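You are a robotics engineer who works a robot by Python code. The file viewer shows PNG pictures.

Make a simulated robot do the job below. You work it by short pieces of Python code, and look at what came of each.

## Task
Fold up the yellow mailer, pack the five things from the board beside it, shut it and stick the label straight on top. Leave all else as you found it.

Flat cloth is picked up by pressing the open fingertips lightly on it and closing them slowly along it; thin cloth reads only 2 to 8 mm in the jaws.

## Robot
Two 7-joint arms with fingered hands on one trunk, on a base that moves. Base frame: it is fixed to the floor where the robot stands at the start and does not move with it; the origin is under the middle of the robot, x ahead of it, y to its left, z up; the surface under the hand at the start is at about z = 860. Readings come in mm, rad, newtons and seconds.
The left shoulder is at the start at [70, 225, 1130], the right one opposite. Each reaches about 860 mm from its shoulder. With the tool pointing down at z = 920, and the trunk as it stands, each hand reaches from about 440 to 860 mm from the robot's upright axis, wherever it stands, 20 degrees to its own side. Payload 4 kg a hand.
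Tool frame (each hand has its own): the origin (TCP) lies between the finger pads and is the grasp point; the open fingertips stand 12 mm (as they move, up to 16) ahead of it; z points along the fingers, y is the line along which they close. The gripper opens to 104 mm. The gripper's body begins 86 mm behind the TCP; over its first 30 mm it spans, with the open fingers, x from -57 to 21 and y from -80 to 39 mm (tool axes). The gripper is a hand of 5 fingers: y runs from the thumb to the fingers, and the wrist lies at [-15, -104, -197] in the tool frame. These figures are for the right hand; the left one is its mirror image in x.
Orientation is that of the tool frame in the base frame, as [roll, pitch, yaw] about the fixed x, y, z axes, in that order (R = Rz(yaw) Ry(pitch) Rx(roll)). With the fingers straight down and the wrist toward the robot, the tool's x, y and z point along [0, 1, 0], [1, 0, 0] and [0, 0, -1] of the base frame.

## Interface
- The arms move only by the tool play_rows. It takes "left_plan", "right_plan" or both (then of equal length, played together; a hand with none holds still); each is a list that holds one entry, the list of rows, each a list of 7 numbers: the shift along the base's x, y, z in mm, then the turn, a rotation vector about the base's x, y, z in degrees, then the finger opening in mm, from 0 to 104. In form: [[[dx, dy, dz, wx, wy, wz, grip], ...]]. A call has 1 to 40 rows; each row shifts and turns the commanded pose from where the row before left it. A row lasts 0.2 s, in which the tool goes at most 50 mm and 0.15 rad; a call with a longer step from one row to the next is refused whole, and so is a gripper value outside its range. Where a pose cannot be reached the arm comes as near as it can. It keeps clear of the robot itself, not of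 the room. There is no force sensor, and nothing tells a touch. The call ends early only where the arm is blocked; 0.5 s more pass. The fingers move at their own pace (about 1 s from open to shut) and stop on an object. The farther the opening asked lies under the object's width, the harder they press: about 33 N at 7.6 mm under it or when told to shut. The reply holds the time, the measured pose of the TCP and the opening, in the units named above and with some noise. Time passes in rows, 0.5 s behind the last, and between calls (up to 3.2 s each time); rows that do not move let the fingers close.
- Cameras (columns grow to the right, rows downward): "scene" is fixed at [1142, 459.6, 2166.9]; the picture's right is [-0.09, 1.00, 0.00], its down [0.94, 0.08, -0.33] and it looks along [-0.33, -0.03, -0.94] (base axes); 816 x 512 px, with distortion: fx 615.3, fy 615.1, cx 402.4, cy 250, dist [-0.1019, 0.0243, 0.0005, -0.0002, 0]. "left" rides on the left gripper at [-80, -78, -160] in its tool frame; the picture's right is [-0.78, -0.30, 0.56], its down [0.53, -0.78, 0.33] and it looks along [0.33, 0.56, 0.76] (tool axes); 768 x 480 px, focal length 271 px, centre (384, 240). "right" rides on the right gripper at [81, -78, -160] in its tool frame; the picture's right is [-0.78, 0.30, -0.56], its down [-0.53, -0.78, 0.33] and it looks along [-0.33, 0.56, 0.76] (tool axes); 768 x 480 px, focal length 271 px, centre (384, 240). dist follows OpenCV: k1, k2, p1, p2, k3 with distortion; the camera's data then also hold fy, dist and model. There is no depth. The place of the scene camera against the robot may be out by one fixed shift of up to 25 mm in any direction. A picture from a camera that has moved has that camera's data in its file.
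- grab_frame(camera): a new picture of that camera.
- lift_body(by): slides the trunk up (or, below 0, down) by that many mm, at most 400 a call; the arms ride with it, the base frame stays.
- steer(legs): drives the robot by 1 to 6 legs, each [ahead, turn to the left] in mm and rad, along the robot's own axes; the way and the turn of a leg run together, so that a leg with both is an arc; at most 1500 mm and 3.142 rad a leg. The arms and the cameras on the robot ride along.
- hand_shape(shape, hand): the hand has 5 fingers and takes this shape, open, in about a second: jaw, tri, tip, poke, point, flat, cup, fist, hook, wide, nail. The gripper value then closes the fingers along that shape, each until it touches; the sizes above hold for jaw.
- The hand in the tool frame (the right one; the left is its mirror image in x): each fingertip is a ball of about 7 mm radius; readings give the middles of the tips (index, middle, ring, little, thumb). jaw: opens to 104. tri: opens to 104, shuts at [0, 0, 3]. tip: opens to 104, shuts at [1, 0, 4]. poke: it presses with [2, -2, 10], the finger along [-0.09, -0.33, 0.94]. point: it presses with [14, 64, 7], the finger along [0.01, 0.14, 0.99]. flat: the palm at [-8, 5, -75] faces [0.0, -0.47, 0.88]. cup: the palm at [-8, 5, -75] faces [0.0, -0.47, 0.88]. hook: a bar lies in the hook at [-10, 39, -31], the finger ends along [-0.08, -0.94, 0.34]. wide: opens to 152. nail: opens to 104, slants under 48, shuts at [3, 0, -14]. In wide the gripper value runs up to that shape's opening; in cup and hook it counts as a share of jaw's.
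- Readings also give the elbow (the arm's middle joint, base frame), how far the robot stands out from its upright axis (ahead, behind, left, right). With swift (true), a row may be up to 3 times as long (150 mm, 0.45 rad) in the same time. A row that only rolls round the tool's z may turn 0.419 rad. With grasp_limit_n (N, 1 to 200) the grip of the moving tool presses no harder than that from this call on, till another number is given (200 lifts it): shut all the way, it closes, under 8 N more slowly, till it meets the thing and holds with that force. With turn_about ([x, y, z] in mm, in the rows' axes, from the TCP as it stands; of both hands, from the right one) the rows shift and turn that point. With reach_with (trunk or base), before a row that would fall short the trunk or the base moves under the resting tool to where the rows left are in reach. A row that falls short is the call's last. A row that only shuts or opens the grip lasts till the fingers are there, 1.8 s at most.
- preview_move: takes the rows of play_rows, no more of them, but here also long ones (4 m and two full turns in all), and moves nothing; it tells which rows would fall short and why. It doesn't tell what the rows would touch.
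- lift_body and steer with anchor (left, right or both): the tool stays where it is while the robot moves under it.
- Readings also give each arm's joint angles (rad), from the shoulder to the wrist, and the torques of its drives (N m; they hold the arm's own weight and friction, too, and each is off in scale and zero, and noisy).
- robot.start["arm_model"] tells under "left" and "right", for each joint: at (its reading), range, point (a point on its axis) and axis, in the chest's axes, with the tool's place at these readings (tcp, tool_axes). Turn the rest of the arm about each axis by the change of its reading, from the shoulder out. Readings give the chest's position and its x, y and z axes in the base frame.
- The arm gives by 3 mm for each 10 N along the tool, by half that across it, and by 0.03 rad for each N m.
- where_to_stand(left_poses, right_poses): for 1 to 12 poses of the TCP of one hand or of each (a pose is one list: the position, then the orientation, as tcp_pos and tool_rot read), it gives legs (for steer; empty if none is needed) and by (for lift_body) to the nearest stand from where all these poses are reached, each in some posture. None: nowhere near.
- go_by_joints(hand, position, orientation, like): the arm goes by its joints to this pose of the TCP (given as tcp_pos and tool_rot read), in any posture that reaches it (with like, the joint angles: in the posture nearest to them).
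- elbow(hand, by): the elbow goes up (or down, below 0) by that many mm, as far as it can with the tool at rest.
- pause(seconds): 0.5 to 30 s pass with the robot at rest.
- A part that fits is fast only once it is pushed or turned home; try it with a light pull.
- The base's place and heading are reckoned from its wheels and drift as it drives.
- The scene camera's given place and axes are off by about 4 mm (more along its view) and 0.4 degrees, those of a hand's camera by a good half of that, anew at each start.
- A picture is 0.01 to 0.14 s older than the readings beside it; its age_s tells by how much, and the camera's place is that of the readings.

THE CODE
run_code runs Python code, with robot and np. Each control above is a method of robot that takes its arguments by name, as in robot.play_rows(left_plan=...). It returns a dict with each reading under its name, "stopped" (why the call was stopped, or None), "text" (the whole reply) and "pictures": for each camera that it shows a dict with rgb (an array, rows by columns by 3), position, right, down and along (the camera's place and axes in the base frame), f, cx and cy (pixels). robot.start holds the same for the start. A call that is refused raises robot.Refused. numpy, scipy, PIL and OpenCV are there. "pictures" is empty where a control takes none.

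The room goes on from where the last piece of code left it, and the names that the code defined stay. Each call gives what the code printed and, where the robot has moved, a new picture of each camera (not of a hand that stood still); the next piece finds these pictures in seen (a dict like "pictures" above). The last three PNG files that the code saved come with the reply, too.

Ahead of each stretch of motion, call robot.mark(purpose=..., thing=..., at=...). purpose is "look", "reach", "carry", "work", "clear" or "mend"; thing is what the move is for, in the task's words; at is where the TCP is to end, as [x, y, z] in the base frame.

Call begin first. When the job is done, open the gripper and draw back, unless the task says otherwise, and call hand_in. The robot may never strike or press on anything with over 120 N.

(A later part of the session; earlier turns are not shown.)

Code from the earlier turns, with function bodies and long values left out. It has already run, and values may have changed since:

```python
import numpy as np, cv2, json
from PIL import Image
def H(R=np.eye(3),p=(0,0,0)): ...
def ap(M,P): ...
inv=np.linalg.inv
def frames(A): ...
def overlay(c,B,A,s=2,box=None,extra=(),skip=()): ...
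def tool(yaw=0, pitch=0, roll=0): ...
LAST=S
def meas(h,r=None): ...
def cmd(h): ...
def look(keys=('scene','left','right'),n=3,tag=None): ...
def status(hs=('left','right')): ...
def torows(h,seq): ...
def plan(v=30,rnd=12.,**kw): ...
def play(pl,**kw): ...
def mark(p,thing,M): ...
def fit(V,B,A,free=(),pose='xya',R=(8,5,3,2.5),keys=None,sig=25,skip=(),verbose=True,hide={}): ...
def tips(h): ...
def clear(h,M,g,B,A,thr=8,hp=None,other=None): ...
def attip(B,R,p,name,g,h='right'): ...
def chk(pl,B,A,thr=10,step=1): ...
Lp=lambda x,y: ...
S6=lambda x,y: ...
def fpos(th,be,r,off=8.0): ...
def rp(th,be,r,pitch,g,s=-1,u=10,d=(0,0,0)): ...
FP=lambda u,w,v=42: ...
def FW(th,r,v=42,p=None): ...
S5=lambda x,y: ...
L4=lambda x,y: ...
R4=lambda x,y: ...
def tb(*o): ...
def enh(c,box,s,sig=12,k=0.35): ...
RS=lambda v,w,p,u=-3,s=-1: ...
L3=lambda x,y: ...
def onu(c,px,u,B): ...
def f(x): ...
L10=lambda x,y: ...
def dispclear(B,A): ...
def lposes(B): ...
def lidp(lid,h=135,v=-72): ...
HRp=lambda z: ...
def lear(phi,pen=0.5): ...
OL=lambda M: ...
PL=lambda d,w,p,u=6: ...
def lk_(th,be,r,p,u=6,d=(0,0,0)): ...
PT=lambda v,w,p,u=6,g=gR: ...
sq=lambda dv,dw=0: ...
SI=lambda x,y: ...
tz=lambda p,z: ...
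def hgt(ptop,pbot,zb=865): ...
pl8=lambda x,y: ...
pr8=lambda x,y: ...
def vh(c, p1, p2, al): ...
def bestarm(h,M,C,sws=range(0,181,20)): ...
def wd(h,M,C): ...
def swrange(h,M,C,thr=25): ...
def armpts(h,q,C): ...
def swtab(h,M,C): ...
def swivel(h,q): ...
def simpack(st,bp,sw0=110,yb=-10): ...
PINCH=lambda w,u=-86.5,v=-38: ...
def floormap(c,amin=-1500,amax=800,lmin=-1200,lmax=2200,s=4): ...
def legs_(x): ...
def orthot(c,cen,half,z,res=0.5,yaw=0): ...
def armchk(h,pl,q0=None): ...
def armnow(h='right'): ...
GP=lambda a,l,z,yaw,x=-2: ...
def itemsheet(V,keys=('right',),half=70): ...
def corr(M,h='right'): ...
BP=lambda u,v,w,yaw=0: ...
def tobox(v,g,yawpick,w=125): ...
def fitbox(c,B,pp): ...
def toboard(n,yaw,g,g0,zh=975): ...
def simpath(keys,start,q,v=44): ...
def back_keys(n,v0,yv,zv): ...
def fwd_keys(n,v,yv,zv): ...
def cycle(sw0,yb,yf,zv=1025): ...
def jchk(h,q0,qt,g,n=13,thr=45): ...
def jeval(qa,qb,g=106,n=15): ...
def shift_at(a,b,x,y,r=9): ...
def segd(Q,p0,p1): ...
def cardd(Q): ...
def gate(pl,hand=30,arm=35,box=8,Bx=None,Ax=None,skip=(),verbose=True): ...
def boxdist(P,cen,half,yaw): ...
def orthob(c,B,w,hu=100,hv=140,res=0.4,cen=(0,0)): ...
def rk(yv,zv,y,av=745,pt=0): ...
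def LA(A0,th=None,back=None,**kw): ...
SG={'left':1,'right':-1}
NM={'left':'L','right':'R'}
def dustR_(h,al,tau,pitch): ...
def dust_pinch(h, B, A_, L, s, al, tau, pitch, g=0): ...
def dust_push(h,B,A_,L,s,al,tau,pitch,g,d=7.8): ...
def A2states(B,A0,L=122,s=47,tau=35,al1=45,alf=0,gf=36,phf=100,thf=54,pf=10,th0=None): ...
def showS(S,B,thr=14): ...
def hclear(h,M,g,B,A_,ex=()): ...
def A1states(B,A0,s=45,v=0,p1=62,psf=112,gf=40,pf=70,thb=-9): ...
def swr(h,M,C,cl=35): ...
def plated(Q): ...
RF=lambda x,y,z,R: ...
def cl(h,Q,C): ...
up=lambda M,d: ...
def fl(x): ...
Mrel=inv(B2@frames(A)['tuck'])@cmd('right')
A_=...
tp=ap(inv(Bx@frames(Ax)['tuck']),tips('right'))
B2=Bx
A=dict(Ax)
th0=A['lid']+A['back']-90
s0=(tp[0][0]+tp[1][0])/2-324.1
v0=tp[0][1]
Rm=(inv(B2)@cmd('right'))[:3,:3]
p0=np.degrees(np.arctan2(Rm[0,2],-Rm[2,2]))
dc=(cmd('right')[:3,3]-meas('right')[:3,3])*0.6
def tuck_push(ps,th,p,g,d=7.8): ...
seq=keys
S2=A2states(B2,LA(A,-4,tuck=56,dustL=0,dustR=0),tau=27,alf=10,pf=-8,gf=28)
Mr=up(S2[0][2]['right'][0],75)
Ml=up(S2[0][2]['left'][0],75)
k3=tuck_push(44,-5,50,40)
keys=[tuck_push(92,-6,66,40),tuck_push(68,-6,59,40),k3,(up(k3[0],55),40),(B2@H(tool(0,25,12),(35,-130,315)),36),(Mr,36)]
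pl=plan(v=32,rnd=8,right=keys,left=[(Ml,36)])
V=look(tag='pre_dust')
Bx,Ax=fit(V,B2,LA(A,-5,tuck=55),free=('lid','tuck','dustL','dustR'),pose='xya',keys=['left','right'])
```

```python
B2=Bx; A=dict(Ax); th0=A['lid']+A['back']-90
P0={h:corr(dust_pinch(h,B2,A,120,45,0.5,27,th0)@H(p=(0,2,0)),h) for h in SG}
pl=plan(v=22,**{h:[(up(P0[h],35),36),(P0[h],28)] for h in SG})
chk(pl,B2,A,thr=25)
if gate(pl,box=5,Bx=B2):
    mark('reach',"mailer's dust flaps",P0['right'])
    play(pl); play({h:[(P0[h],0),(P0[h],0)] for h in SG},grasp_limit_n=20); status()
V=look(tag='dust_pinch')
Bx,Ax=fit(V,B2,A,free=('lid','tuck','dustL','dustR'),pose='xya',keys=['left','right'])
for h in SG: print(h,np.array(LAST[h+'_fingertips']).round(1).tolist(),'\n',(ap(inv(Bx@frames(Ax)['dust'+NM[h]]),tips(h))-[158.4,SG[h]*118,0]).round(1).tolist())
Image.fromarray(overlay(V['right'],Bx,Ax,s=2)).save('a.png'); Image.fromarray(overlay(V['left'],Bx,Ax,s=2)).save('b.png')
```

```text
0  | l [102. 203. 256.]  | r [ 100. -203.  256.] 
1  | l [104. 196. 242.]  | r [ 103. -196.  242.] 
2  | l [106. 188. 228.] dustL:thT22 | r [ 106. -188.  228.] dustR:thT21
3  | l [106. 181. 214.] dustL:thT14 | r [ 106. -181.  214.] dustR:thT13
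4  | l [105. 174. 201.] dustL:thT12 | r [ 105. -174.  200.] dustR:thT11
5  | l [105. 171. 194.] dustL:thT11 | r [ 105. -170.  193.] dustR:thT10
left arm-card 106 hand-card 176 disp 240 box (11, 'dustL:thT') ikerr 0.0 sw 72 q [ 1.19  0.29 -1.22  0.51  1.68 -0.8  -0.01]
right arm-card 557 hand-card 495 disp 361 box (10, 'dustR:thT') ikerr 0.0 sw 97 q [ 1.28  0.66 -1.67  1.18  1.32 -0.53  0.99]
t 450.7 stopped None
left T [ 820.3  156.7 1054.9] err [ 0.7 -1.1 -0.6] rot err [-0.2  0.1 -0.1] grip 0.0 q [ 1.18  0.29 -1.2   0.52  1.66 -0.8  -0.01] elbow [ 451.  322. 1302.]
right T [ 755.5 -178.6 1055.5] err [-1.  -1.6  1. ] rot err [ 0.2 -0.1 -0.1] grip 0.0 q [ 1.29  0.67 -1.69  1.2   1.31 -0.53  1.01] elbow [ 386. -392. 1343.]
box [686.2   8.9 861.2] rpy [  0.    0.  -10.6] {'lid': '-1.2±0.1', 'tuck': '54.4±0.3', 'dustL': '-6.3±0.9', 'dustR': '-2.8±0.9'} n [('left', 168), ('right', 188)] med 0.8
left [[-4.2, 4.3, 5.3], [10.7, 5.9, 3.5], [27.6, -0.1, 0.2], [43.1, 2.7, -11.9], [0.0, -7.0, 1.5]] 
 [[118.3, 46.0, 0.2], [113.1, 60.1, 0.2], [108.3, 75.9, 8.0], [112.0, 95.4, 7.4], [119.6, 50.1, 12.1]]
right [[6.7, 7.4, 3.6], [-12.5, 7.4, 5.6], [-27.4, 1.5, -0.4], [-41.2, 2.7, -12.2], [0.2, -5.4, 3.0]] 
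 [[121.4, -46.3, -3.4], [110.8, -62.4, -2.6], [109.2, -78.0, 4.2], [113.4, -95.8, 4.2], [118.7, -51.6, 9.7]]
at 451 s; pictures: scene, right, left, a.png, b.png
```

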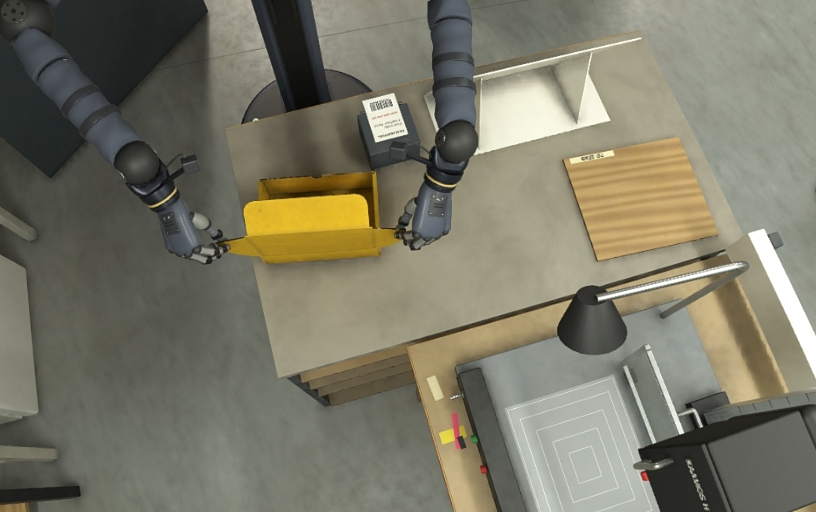

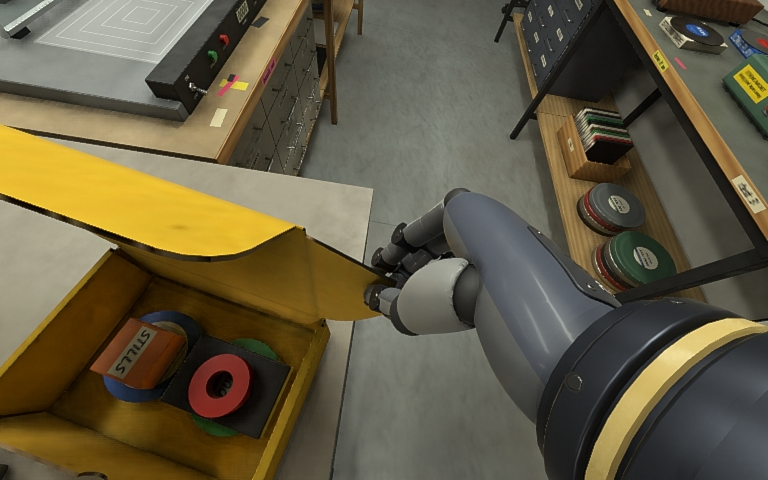

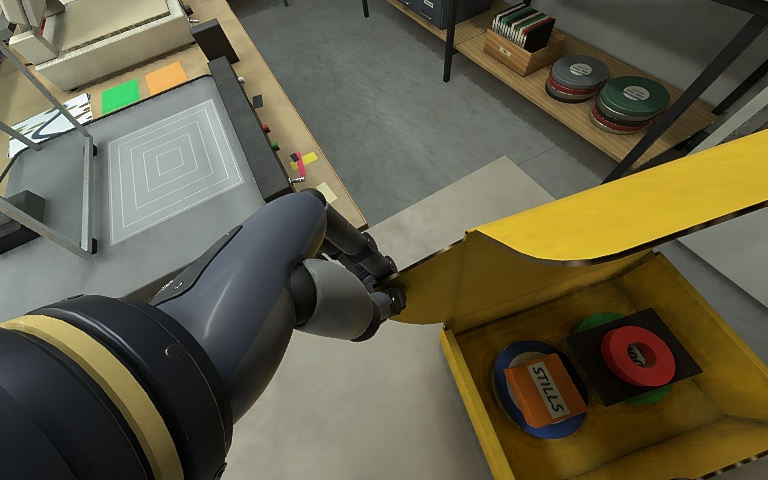

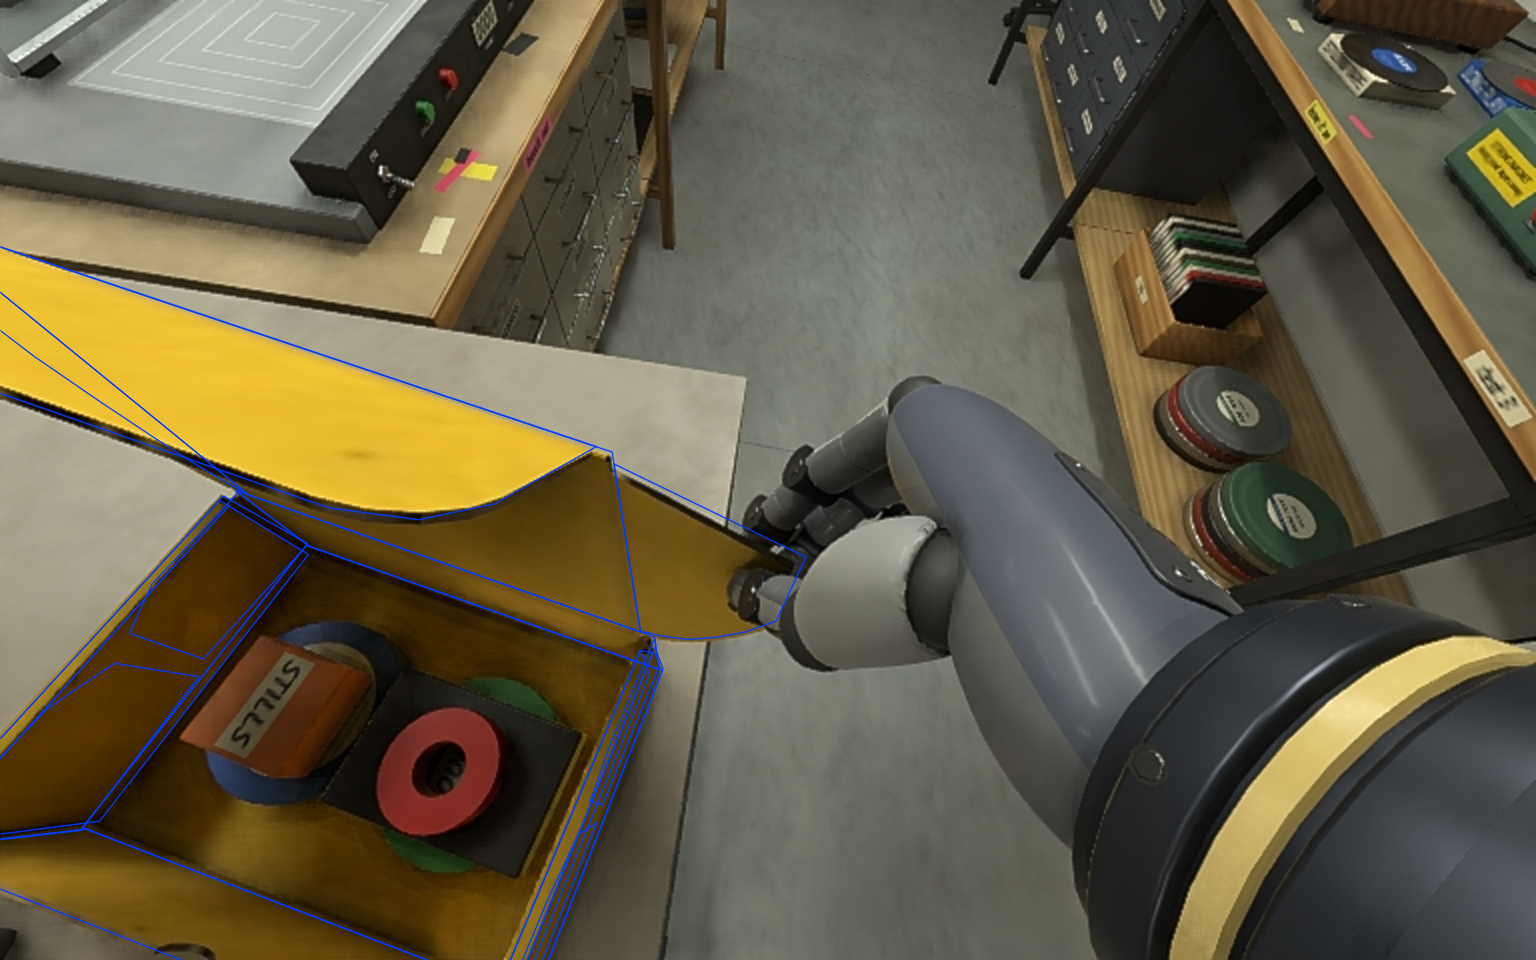

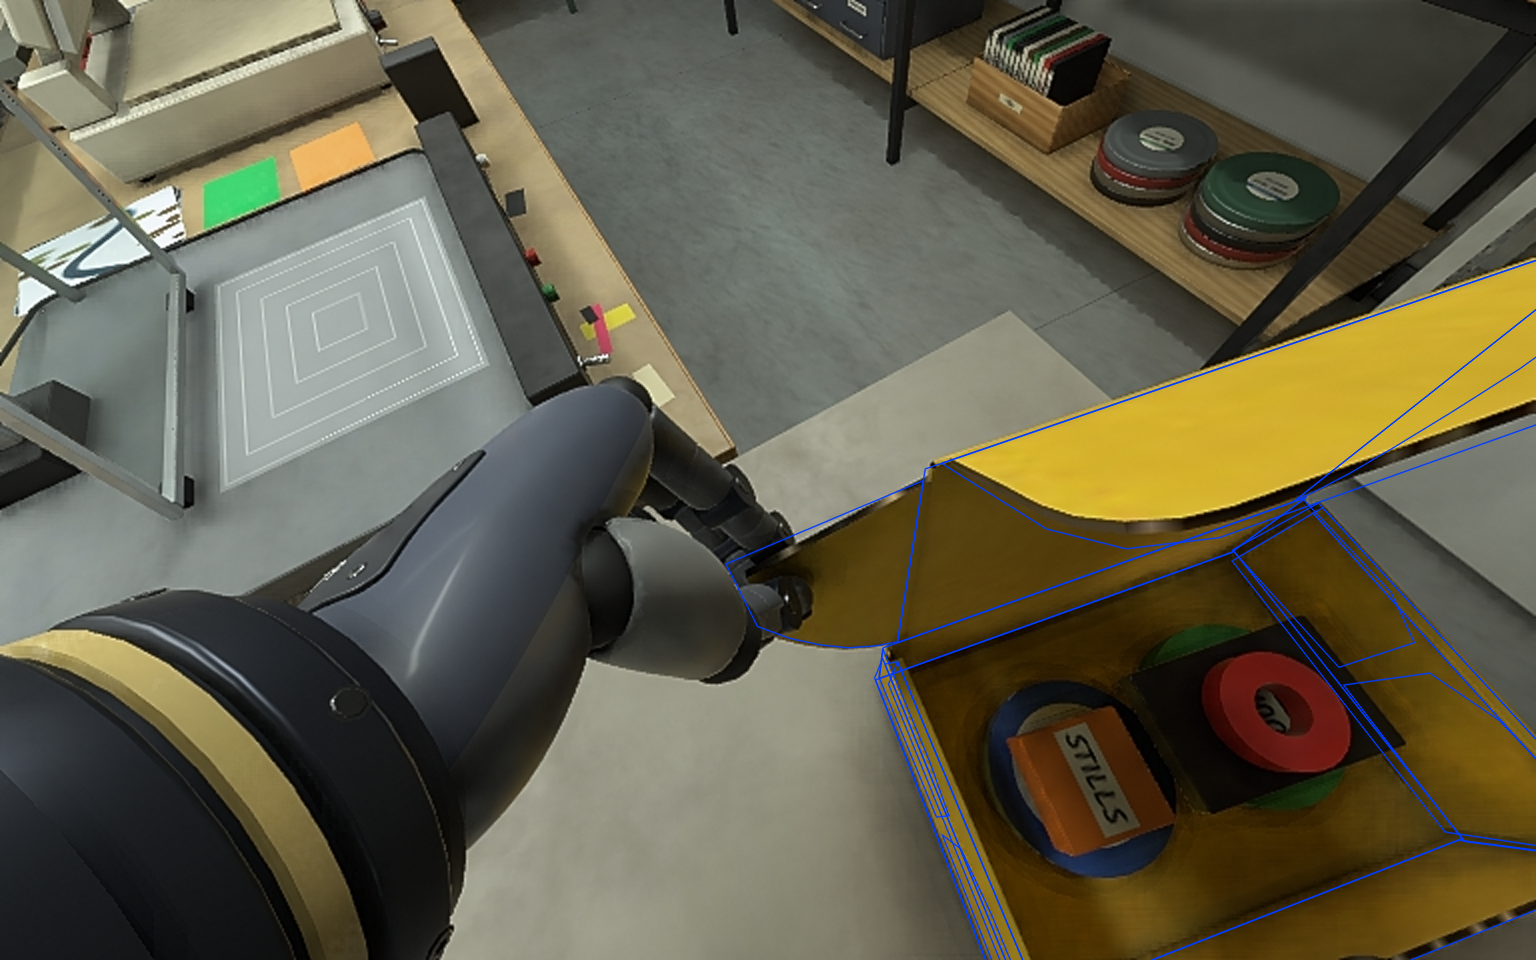

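```python
B2=Bx; A=dict(Ax); A.update(dustL=0,dustR=0,tuck=52,lid=-0.8); th0=A['lid']+A['back']-90
MR={h:inv(B2@frames(A)['dust'+NM[h]])@cmd(h) for h in SG}
ks={h:[] for h in SG}
for ph in np.linspace(0,52,8)[1:]:
    A_=LA(A,th0,dustL=ph,dustR=ph)
    for h in SG: ks[h].append((B2@frames(A_)['dust'+NM[h]]@MR[h],0))
pl=plan(v=26,rnd=4,**ks); print(len(pl['right']))
chk({h:pl[h][-1:] for h in pl},B2,A_,thr=40)
if gate(pl,box=5,Bx=B2,skip=('dustL','dustR')):
    mark('work',"fold the mailer's dust flaps",ks['right'][-1][0]); play(pl); status()
V=look(tag='dust_50')
Bx,Ax=fit(V,B2,LA(A,th0,dustL=47,dustR=47),free=('lid','dustL','dustR'),pose='xya',keys=['left','right','scene'])
for h in SG: print(h,np.array(LAST[h+'_fingertips']).round(1).tolist(),'\n',(ap(inv(B2@frames(LA(A,th0,dustL=48,dustR=48))['dust'+NM[h]]),tips(h))-[158.4,SG[h]*118,0]).round(1).tolist())
A_=LA(A,th0,dustL=48,dustR=48)
Image.fromarray(overlay(V['right'],B2,A_,s=2)).save('a.png'); Image.fromarray(overlay(V['left'],B2,A_,s=2)).save('b.png')
```

```text
11
0  | l [ 62. 151. 199.] lid:ixT39 tuck:thP36 dustL:thT-2 | r [  63. -150.  197.] lid:ixT38 tuck:thP35 dustR:thT-1
left arm-card 99 hand-card 147 disp 203 box (36, 'tuck:thP') ikerr 0.0 sw 76 q [ 1.11  0.44 -1.38  1.28  0.51 -1.18  1.92]
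right arm-card 402 hand-card 400 disp 330 box (35, 'tuck:thP') ikerr 0.0 sw 86 q [ 1.21  0.5  -1.59  1.46  0.57 -1.4   2.35]
t 453.4 stopped None
left T [ 776.6  149.5 1061. ] err [0.2 3.5 1.3] rot err [ 0.1 -0.5  0.1] grip 0.0 q [ 1.21  0.45 -1.55  1.29  0.59 -1.13  2.01] elbow [ 440.  374. 1312.]
right T [ 722.5 -150.2 1060.2] err [2.  1.  1.5] rot err [ 0.1 -0.3 -0.3] grip 0.0 q [ 1.24  0.5  -1.62  1.46  0.59 -1.39  2.38] elbow [ 409. -343. 1321.]
box [688.4   8.9 861.2] rpy [  0.    0.  -10.3] {'lid': '-0.3±0.1', 'dustL': '49.4±0.7', 'dustR': '51.0±0.9'} n [('left', 74), ('right', 81), ('scene', 333)] med 0.73
left [[-4.2, 4.3, 5.3], [11.6, 7.1, 3.9], [27.6, -0.1, 0.2], [43.1, 2.7, -11.9], [1.0, -6.7, 2.5]] 
 [[120.2, 49.0, -5.0], [114.2, 63.9, -6.7], [110.0, 79.2, 1.7], [113.7, 98.6, 0.5], [120.1, 54.0, 6.5]]
right [[6.3, 5.5, 4.0], [-14.0, 8.7, 5.0], [-27.4, 1.5, -0.4], [-41.2, 2.7, -12.2], [-0.8, -5.1, 3.3]] 
 [[121.7, -43.1, -3.7], [111.5, -60.9, -5.5], [110.1, -74.6, 2.9], [114.2, -92.4, 3.2], [118.9, -48.8, 7.4]]
at 453 s; pictures: scene, right, left, a.png, b.png
```

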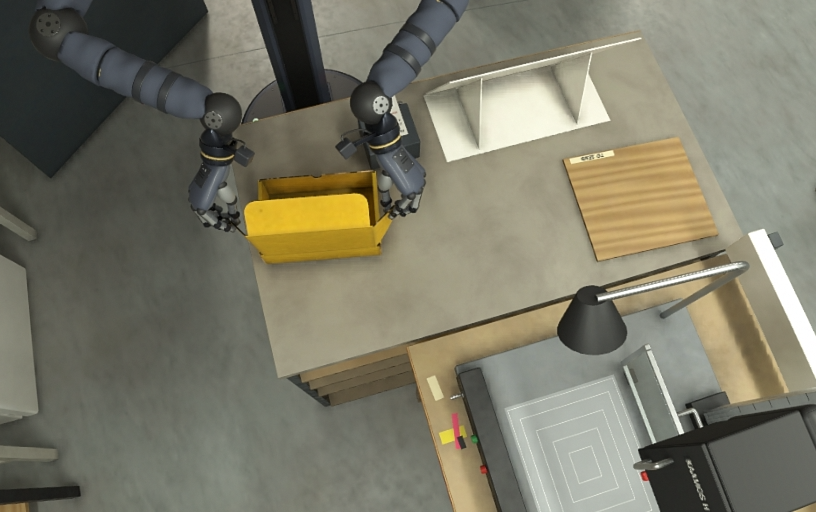

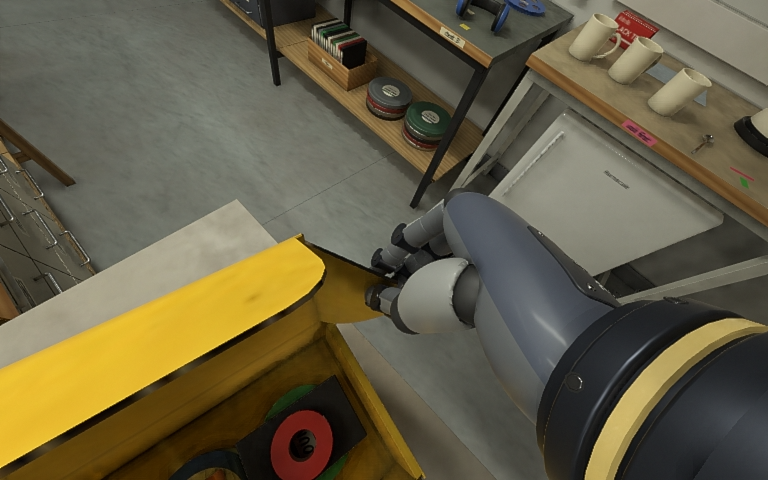

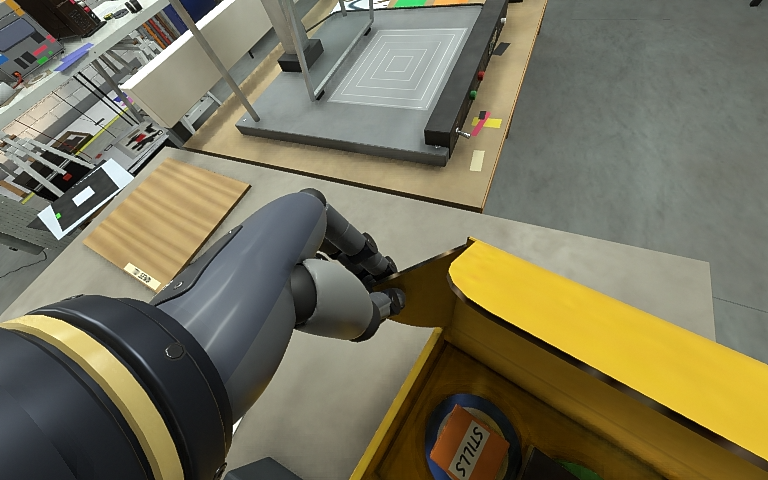

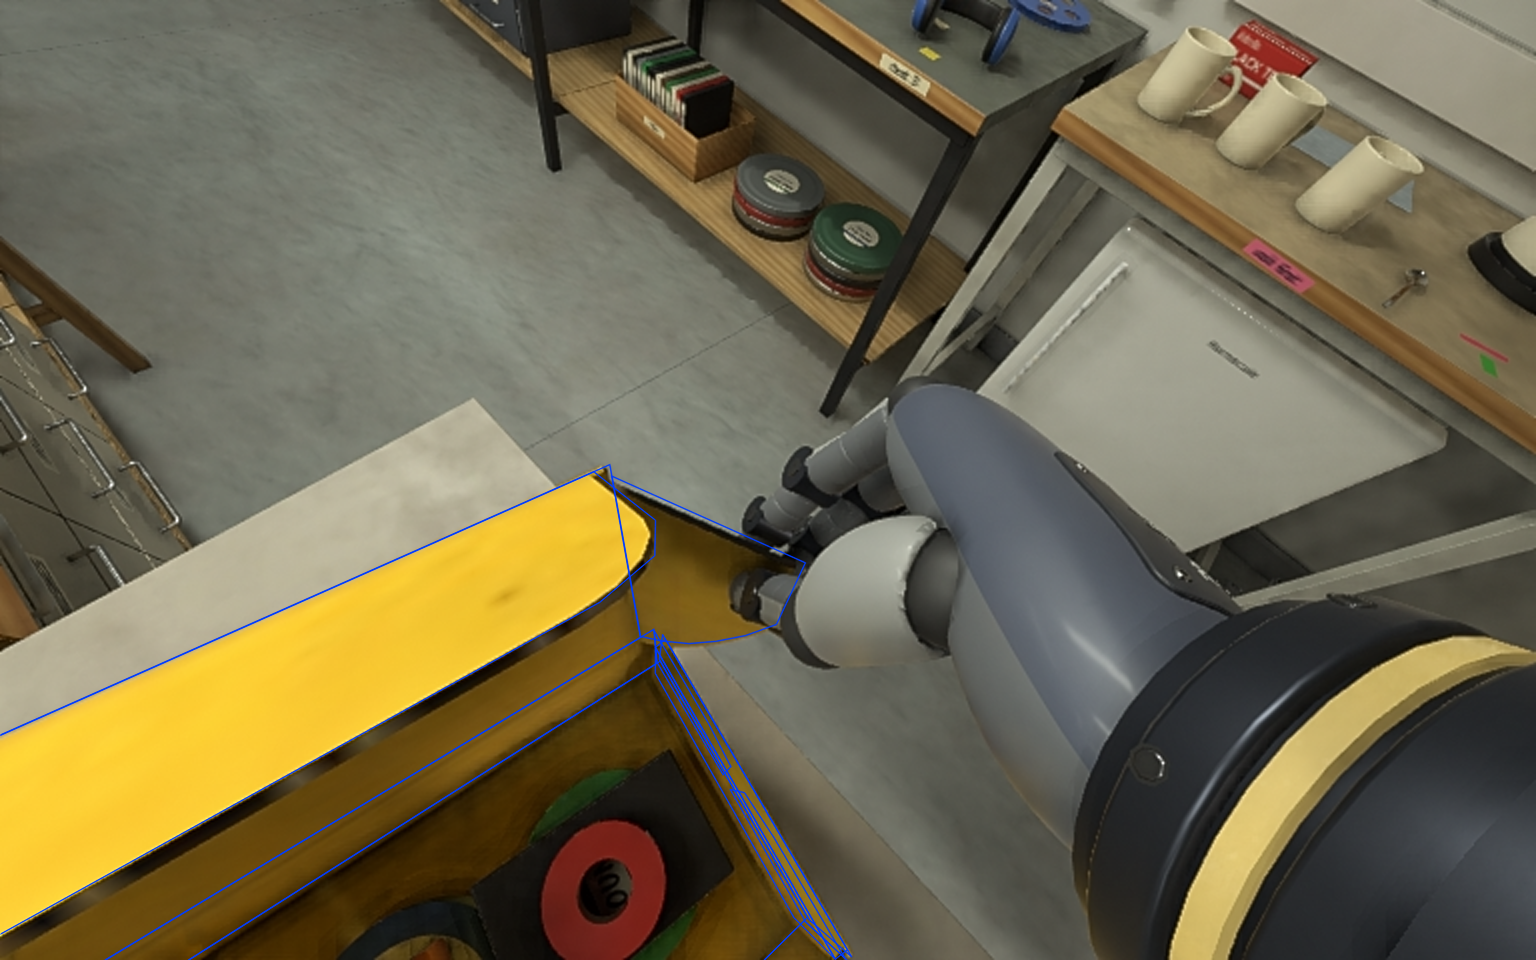

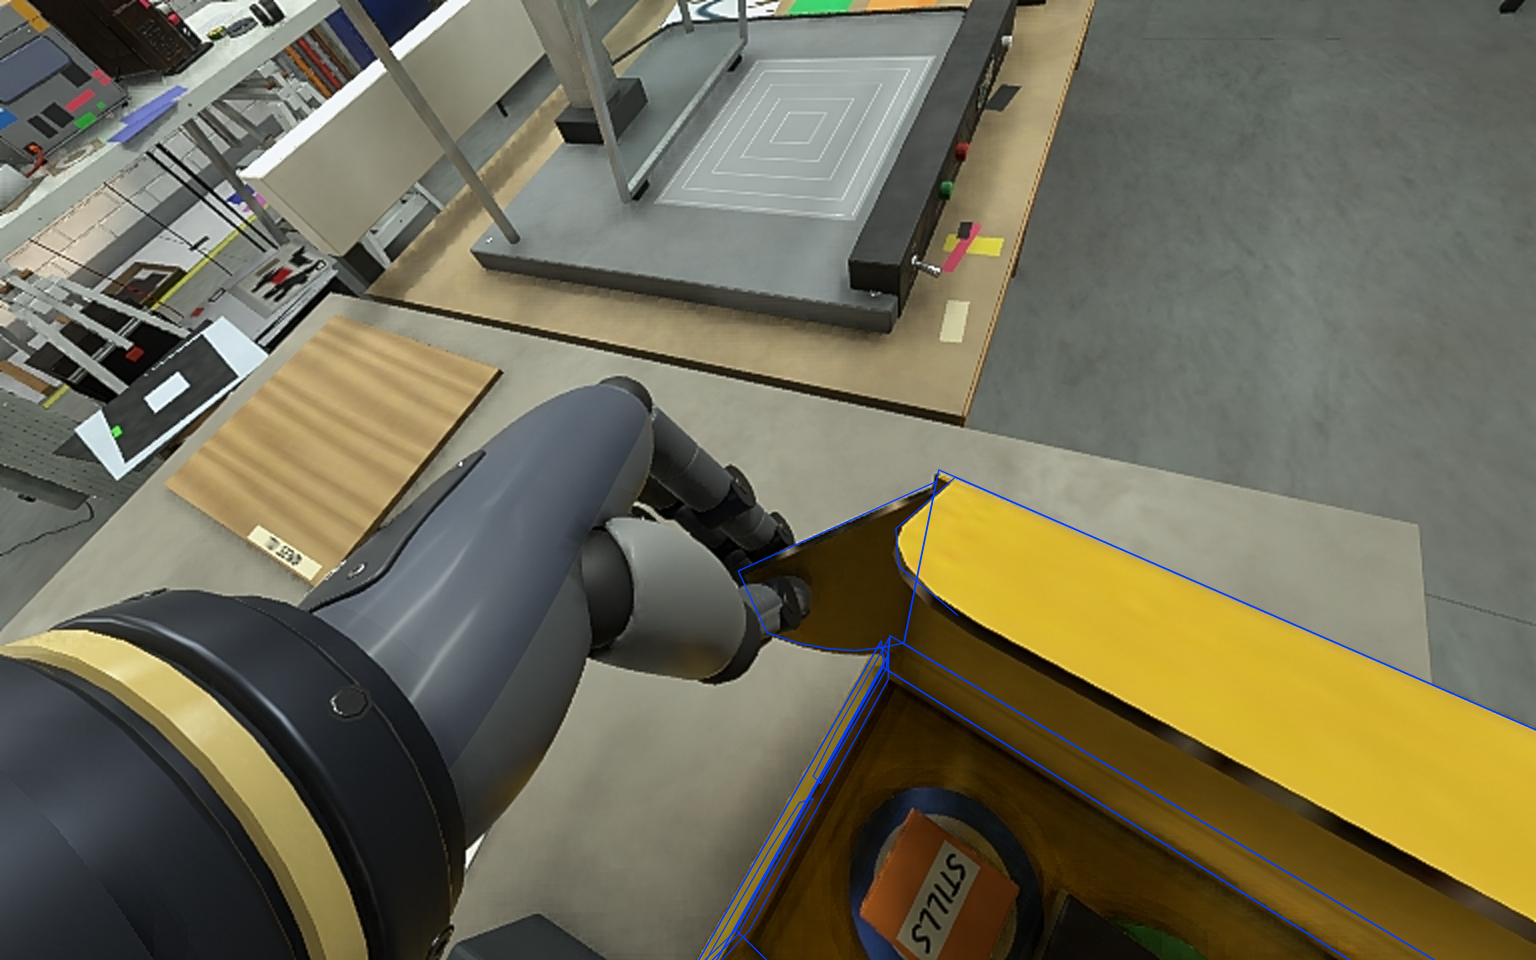

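```python
th0=-6.; al1=52.; ph1=50.; phf=103.; alf=10.; gf=28.
DC={h:(cmd(h)[:3,3]-meas(h)[:3,3])*0.5 for h in SG}
def dp(h,ph,th,al,pitch,g,back=None,L=120.5,s=46):
    sc=s-7*np.radians((ph-al)-(ph1-al1)); A_=LA(A,th,back,dustL=ph,dustR=ph)
    return (H(p=DC[h])@dust_push(h,B2,A_,L,sc,al,27,pitch,g,d=7.0),g),A_
ts=np.array([.08,.2,.33,.46,.59,.72,.84,.94,1]); gs=[6,11,16,20,24,28,28,28,28]
seq={h:[] for h in SG}; As=[]
for t,g in zip(ts,gs):
    for h in SG:
        k,A_=dp(h,ph1+(phf-ph1)*t,th0,al1+(alf-al1)*t**1.25,th0,g); seq[h].append(k)
    As.append(A_)
for h in SG: print([np.round(r,1).tolist() for r in torows(h,seq[h])])
for i,A_ in enumerate(As): print([hclear(h,*seq[h][i],B2,A_) for h in SG],clear('left',*seq['left'][i],B2,A_,thr=3))
if gate(seq,box=3,Bx=B2,skip=('dustL','dustR')):
    mark('work',"fold the mailer's dust flaps",seq['right'][-1][0]); play(seq); status()
V=look(tag='dust_100')
Bx,Ax=fit(V,B2,LA(A,th0,dustL=97,dustR=97),free=('lid','dustL','dustR'),pose='xya',keys=['left','right','scene'])
for h in SG: print(h,np.array(LAST[h+'_fingertips']).round(1).tolist(),'\n',(ap(inv(Bx@frames(Ax)['dust'+NM[h]]),tips(h))-[158.4,SG[h]*118,0]).round(1).tolist())
Image.fromarray(overlay(V['right'],Bx,Ax,s=2)).save('a.png'); Image.fromarray(overlay(V['left'],Bx,Ax,s=2)).save('b.png')
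```

```text
[[-2.3, -6.4, -0.6, -4.8, -2.5, -1.9, 6.0], [-3.2, -6.0, 0.5, -0.0, 0.0, -3.8, 11.0], [-2.9, -6.0, 0.4, 0.0, 0.0, -4.9, 16.0], [-2.2, -5.1, 0.3, -0.0, -0.0, -5.4, 20.0], [-1.7, -4.4, 0.2, -0.0, -0.0, -5.8, 24.0], [-1.2, -3.6, 0.2, 0.0, -0.0, -6.1, 28.0], [1.0, -1.7, -0.1, 0.0, -0.0, -5.9, 28.0], [1.3, -1.0, -0.1, -0.0, 0.0, -5.1, 28.0], [1.0, -0.5, -0.1, -0.0, 0.0, -3.1, 28.0]]
[[-4.8, 2.2, 0.3, 5.3, -0.8, 2.1, 6.0], [-5.0, 4.7, 0.5, 0.0, 0.0, 3.8, 11.0], [-4.7, 4.7, 0.4, 0.0, 0.0, 4.9, 16.0], [-3.7, 4.1, 0.3, -0.0, -0.0, 5.4, 20.0], [-3.0, 3.6, 0.2, -0.0, 0.0, 5.8, 24.0], [-2.3, 3.1, 0.2, -0.0, -0.0, 6.1, 28.0], [0.4, 1.9, -0.1, 0.0, -0.0, 5.9, 28.0], [0.9, 1.4, -0.1, -0.0, 0.0, 5.1, 28.0], [0.8, 0.8, -0.1, -0.0, -0.0, 3.1, 28.0]]
[((3, 'dustL:ixM'), 161), ((4, 'dustR:ixM'), 414)] dustL:ixT-3
[((4, 'dustL:ixM'), 157), ((5, 'dustR:ixM'), 417)] dustL:ixT-3
[((4, 'dustL:ixM'), 153), ((6, 'dustR:ixM'), 416)] dustL:ixT-3
[((5, 'dustL:ixM'), 148), ((6, 'dustR:ixM'), 414)] dustL:ixT-3
[((5, 'dustL:ixM'), 143), ((7, 'dustR:ixM'), 413)] dustL:ixT-3
[((5, 'dustL:ixM'), 140), ((7, 'dustR:ixM'), 414)] dustL:ixT-3
[((4, 'dustL:ixM'), 138), ((6, 'dustR:ixM'), 417)] dustL:ixT-3
[((4, 'dustL:ixM'), 139), ((6, 'dustR:ixM'), 420)] dustL:ixT-3
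[((3, 'dustL:ixM'), 140), ((5, 'dustR:ixM'), 423)] dustL:ixT-3
left arm-card 106 hand-card 138 disp 189 box (22, 'tuck:ixP') ikerr 0.0 sw 89 q [ 1.24  0.55 -1.57  1.2   1.25 -0.62  0.97]
right arm-card 416 hand-card 413 disp 291 box (24, 'lid:ixM') ikerr 0.0 sw 95 q [ 1.29  0.68 -1.72  1.52  0.79 -0.73  1.73]
t 455.9 stopped None
left T [ 755.3  117.1 1061.6] err [1.4 0.5 1.1] rot err [ 0.1 -0.   0.2] grip 27.3 q [ 1.24  0.55 -1.58  1.21  1.25 -0.62  0.97] elbow [ 434.  405. 1323.]
right T [ 708.8 -119.1 1060.9] err [-0.2 -0.9  0.5] rot err [-0.1 -0.1  0. ] grip 30.2 q [ 1.28  0.68 -1.7   1.52  0.78 -0.74  1.72] elbow [ 385. -394. 1339.]
box [688.1   8.5 861.2] rpy [  0.    0.  -10.5] {'lid': '-0.3±0.1', 'dustL': '100.5±4.7', 'dustR': '104.2±0.6'} n [('left', 212), ('right', 179), ('scene', 337)] med 0.95
left [[-5.9, 19.1, 4.1], [10.5, 20.9, 4.1], [28.3, 21.2, -0.3], [42.5, 23.0, -11.2], [-0.4, -22.7, 3.1]] 
 [[121.2, 36.0, -4.0], [113.5, 34.2, -18.5], [109.1, 33.8, -36.3], [112.1, 31.8, -53.9], [120.1, 77.8, -9.7]]
right [[6.1, 22.4, 4.7], [-11.0, 21.3, 4.2], [-26.8, 22.4, -0.3], [-42.4, 24.0, -12.1], [0.6, -21.9, 3.0]] 
 [[119.8, -34.5, -8.9], [112.3, -34.5, -24.3], [108.9, -32.3, -40.2], [112.0, -29.2, -59.4], [119.3, -78.3, -17.8]]
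at 456 s; pictures: scene, right, left, a.png, b.png
```

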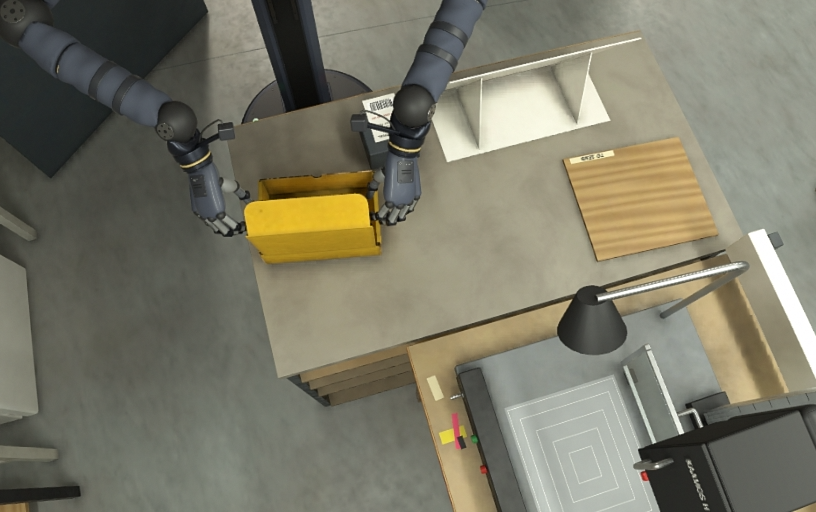

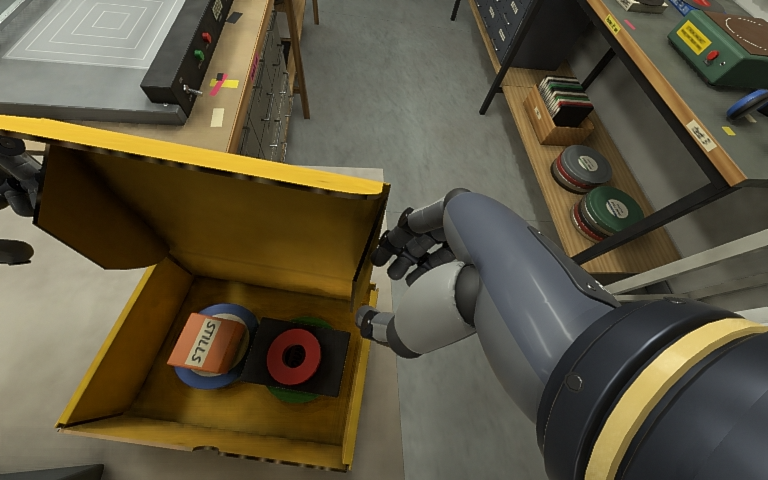

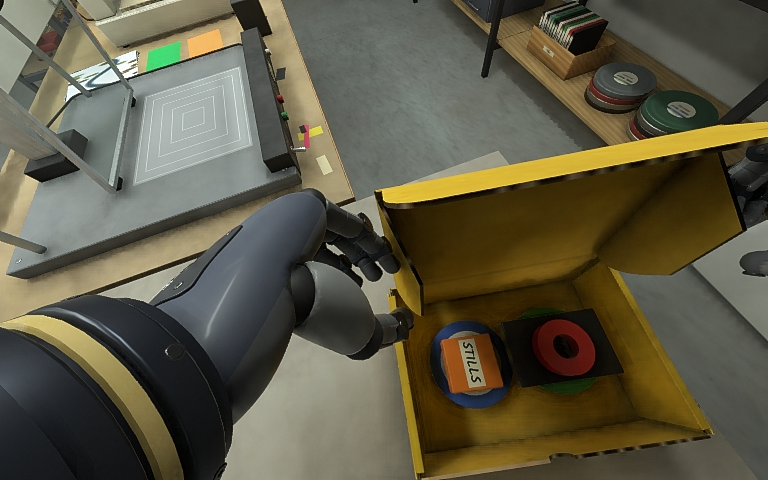

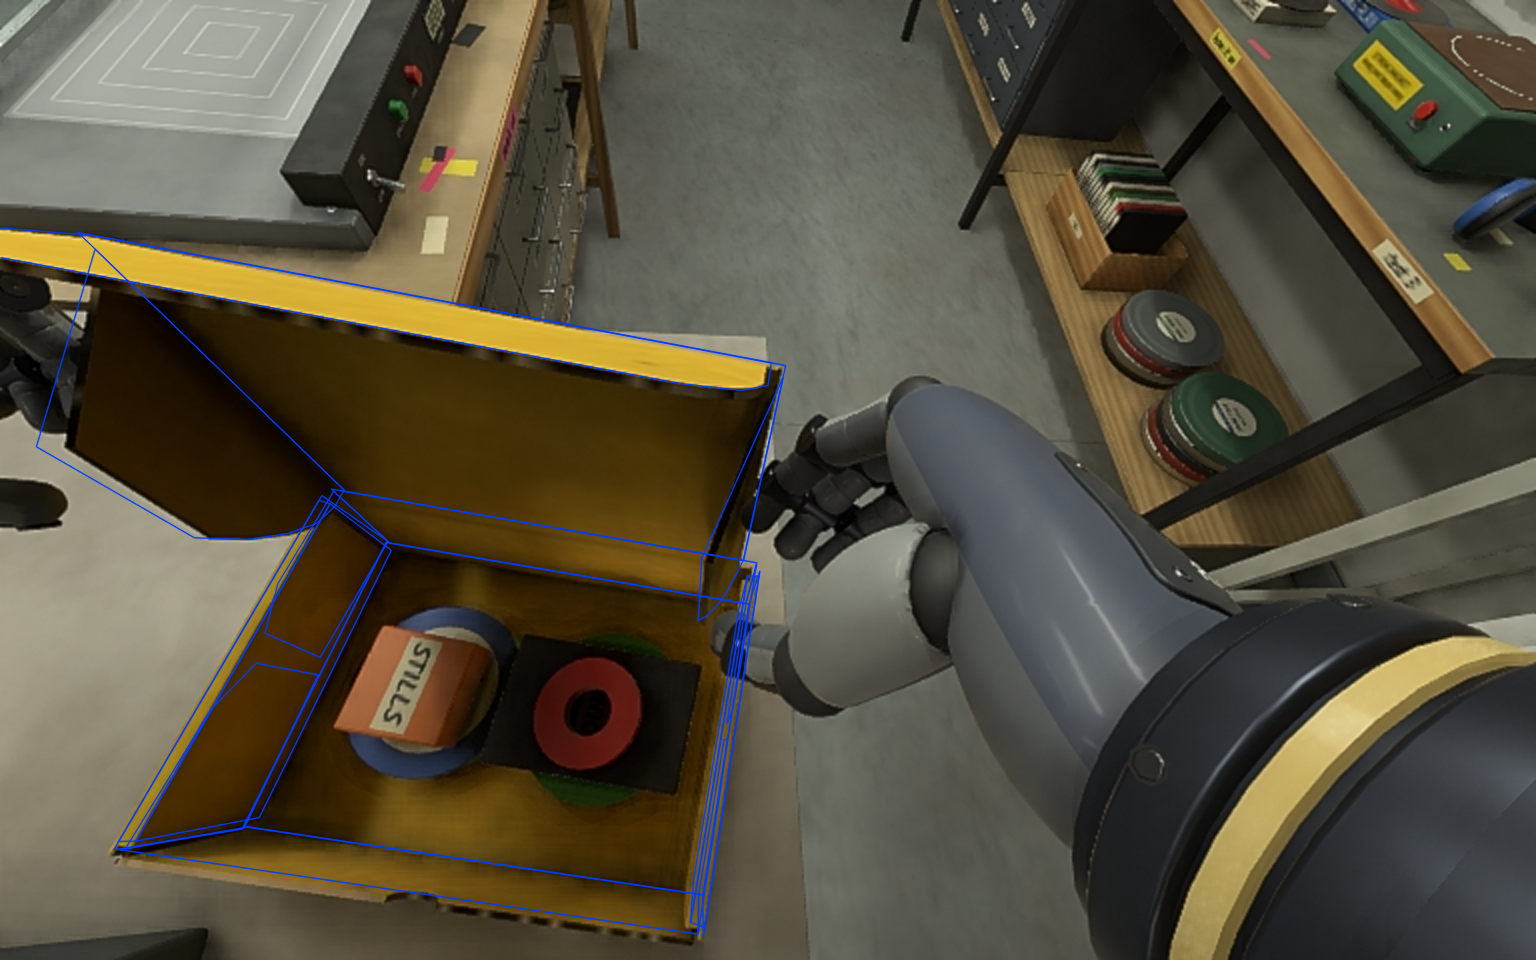

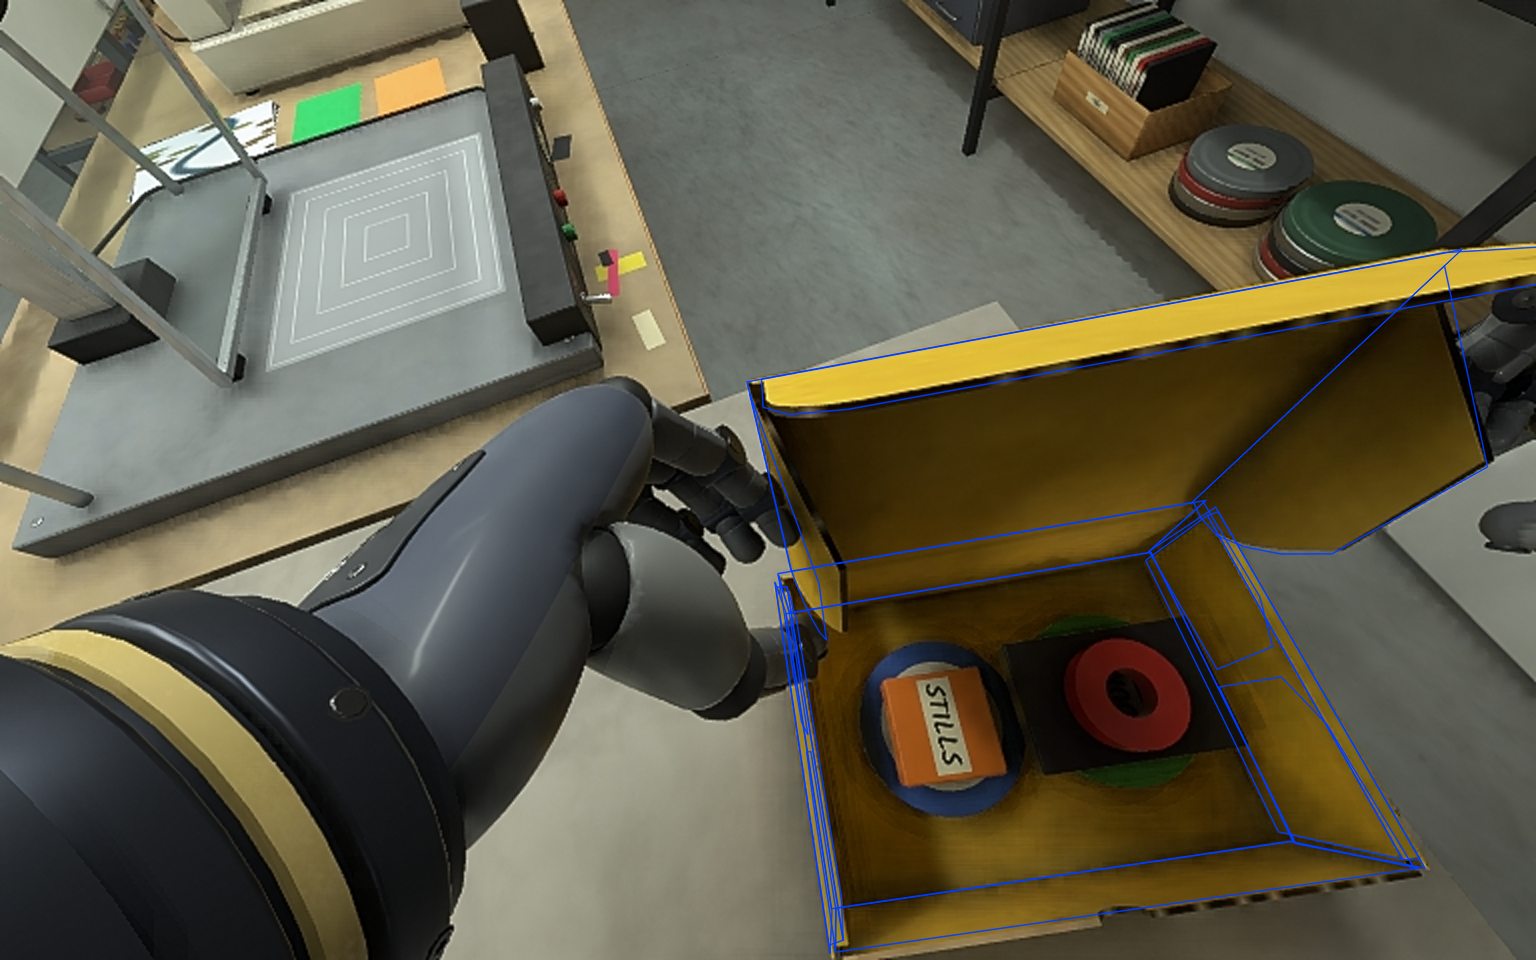

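```python
def lowkeys(t0,t1,n,thf=55):
    ks={h:[] for h in SG}
    for t in np.linspace(t0,t1,n+1)[1:]:
        for h in SG:
            k,A_=dp(h,103,th0+(thf-th0)*t,alf,th0+(-9-th0)*t,28,back=85+2.5*t); ks[h].append(k)
    return ks,A_
ks,A_=lowkeys(0,0.55,6); pl=plan(v=14,rnd=3,**ks); print(len(pl['right']),A_['lid']+A_['back']-90)
if gate(pl,box=3,Bx=B2,skip=('dustL','dustR','lid','tuck')):
    mark('work',"lower the mailer's lid with the dust flaps in",lowkeys(0,1,1)[0]['right'][-1][0]); play(pl); status()
V=look(tag='lid_28')
A_.update(dustL=106,dustR=104)
Bx,Ax=fit(V,B2,A_,free=('back','lid','tuck'),pose='xya',keys=['left','right','scene'])
for h in SG: print(h,np.array(LAST[h+'_fingertips']).round(1).tolist(),'\n',(ap(inv(Bx@frames(Ax)['dust'+NM[h]]),tips(h))-[158.4,SG[h]*118,0]).round(1).tolist())
Image.fromarray(overlay(V['right'],Bx,Ax,s=2)).save('a.png'); Image.fromarray(overlay(V['left'],Bx,Ax,s=2)).save('b.png')
```

```text
8 27.55000000000001
left arm-card 72 hand-card 86 disp 120 box (71, 'brL:riT') ikerr 0.0 sw 91 q [ 1.16  0.69 -1.6   1.46  1.03 -0.61  1.19]
right arm-card 462 hand-card 398 disp 252 box (72, 'brR:riT') ikerr 0.0 sw 93 q [ 1.18  0.75 -1.7   1.72  0.6  -0.81  1.89]
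t 458.2 stopped None
left T [ 689.1  129.3 1028.2] err [ 0.3  0.2 -0.1] rot err [ 0.1 -0.2 -0.2] grip 29.0 q [ 1.18  0.68 -1.62  1.46  1.04 -0.6   1.2 ] elbow [ 405.  441. 1315.]
right T [ 643.3 -106.5 1030.1] err [-0.7 -0.6  1.9] rot err [-0.1 -0.2 -0. ] grip 28.2 q [ 1.18  0.75 -1.69  1.72  0.59 -0.81  1.89] elbow [ 360. -410. 1320.]
box [686.8   8.7 861.2] rpy [  0.   0. -11.] {'back': '78.1±0.7', 'lid': '71.3±2.5', 'tuck': '93.8±2.3'} n [('left', 69), ('right', 84), ('scene', 359)] med 1.0
left [[-6.2, 20.7, 3.9], [10.5, 20.9, 4.1], [28.3, 21.2, -0.3], [42.5, 23.0, -11.2], [-0.4, -22.7, 3.1]] 
 [[132.1, -26.5, 10.3], [131.1, -22.3, -5.8], [132.0, -22.1, -24.1], [134.3, -28.9, -40.6], [171.5, -7.5, 7.3]]
right [[6.0, 21.1, 3.7], [-11.0, 21.3, 4.2], [-26.8, 22.4, -0.3], [-42.4, 24.0, -12.1], [0.6, -21.9, 3.0]] 
 [[132.6, 29.2, 7.4], [131.4, 24.4, -8.9], [131.4, 24.5, -25.3], [134.1, 31.3, -43.6], [171.7, 10.6, 4.8]]
at 458 s; pictures: scene, right, left, a.png, b.png
```

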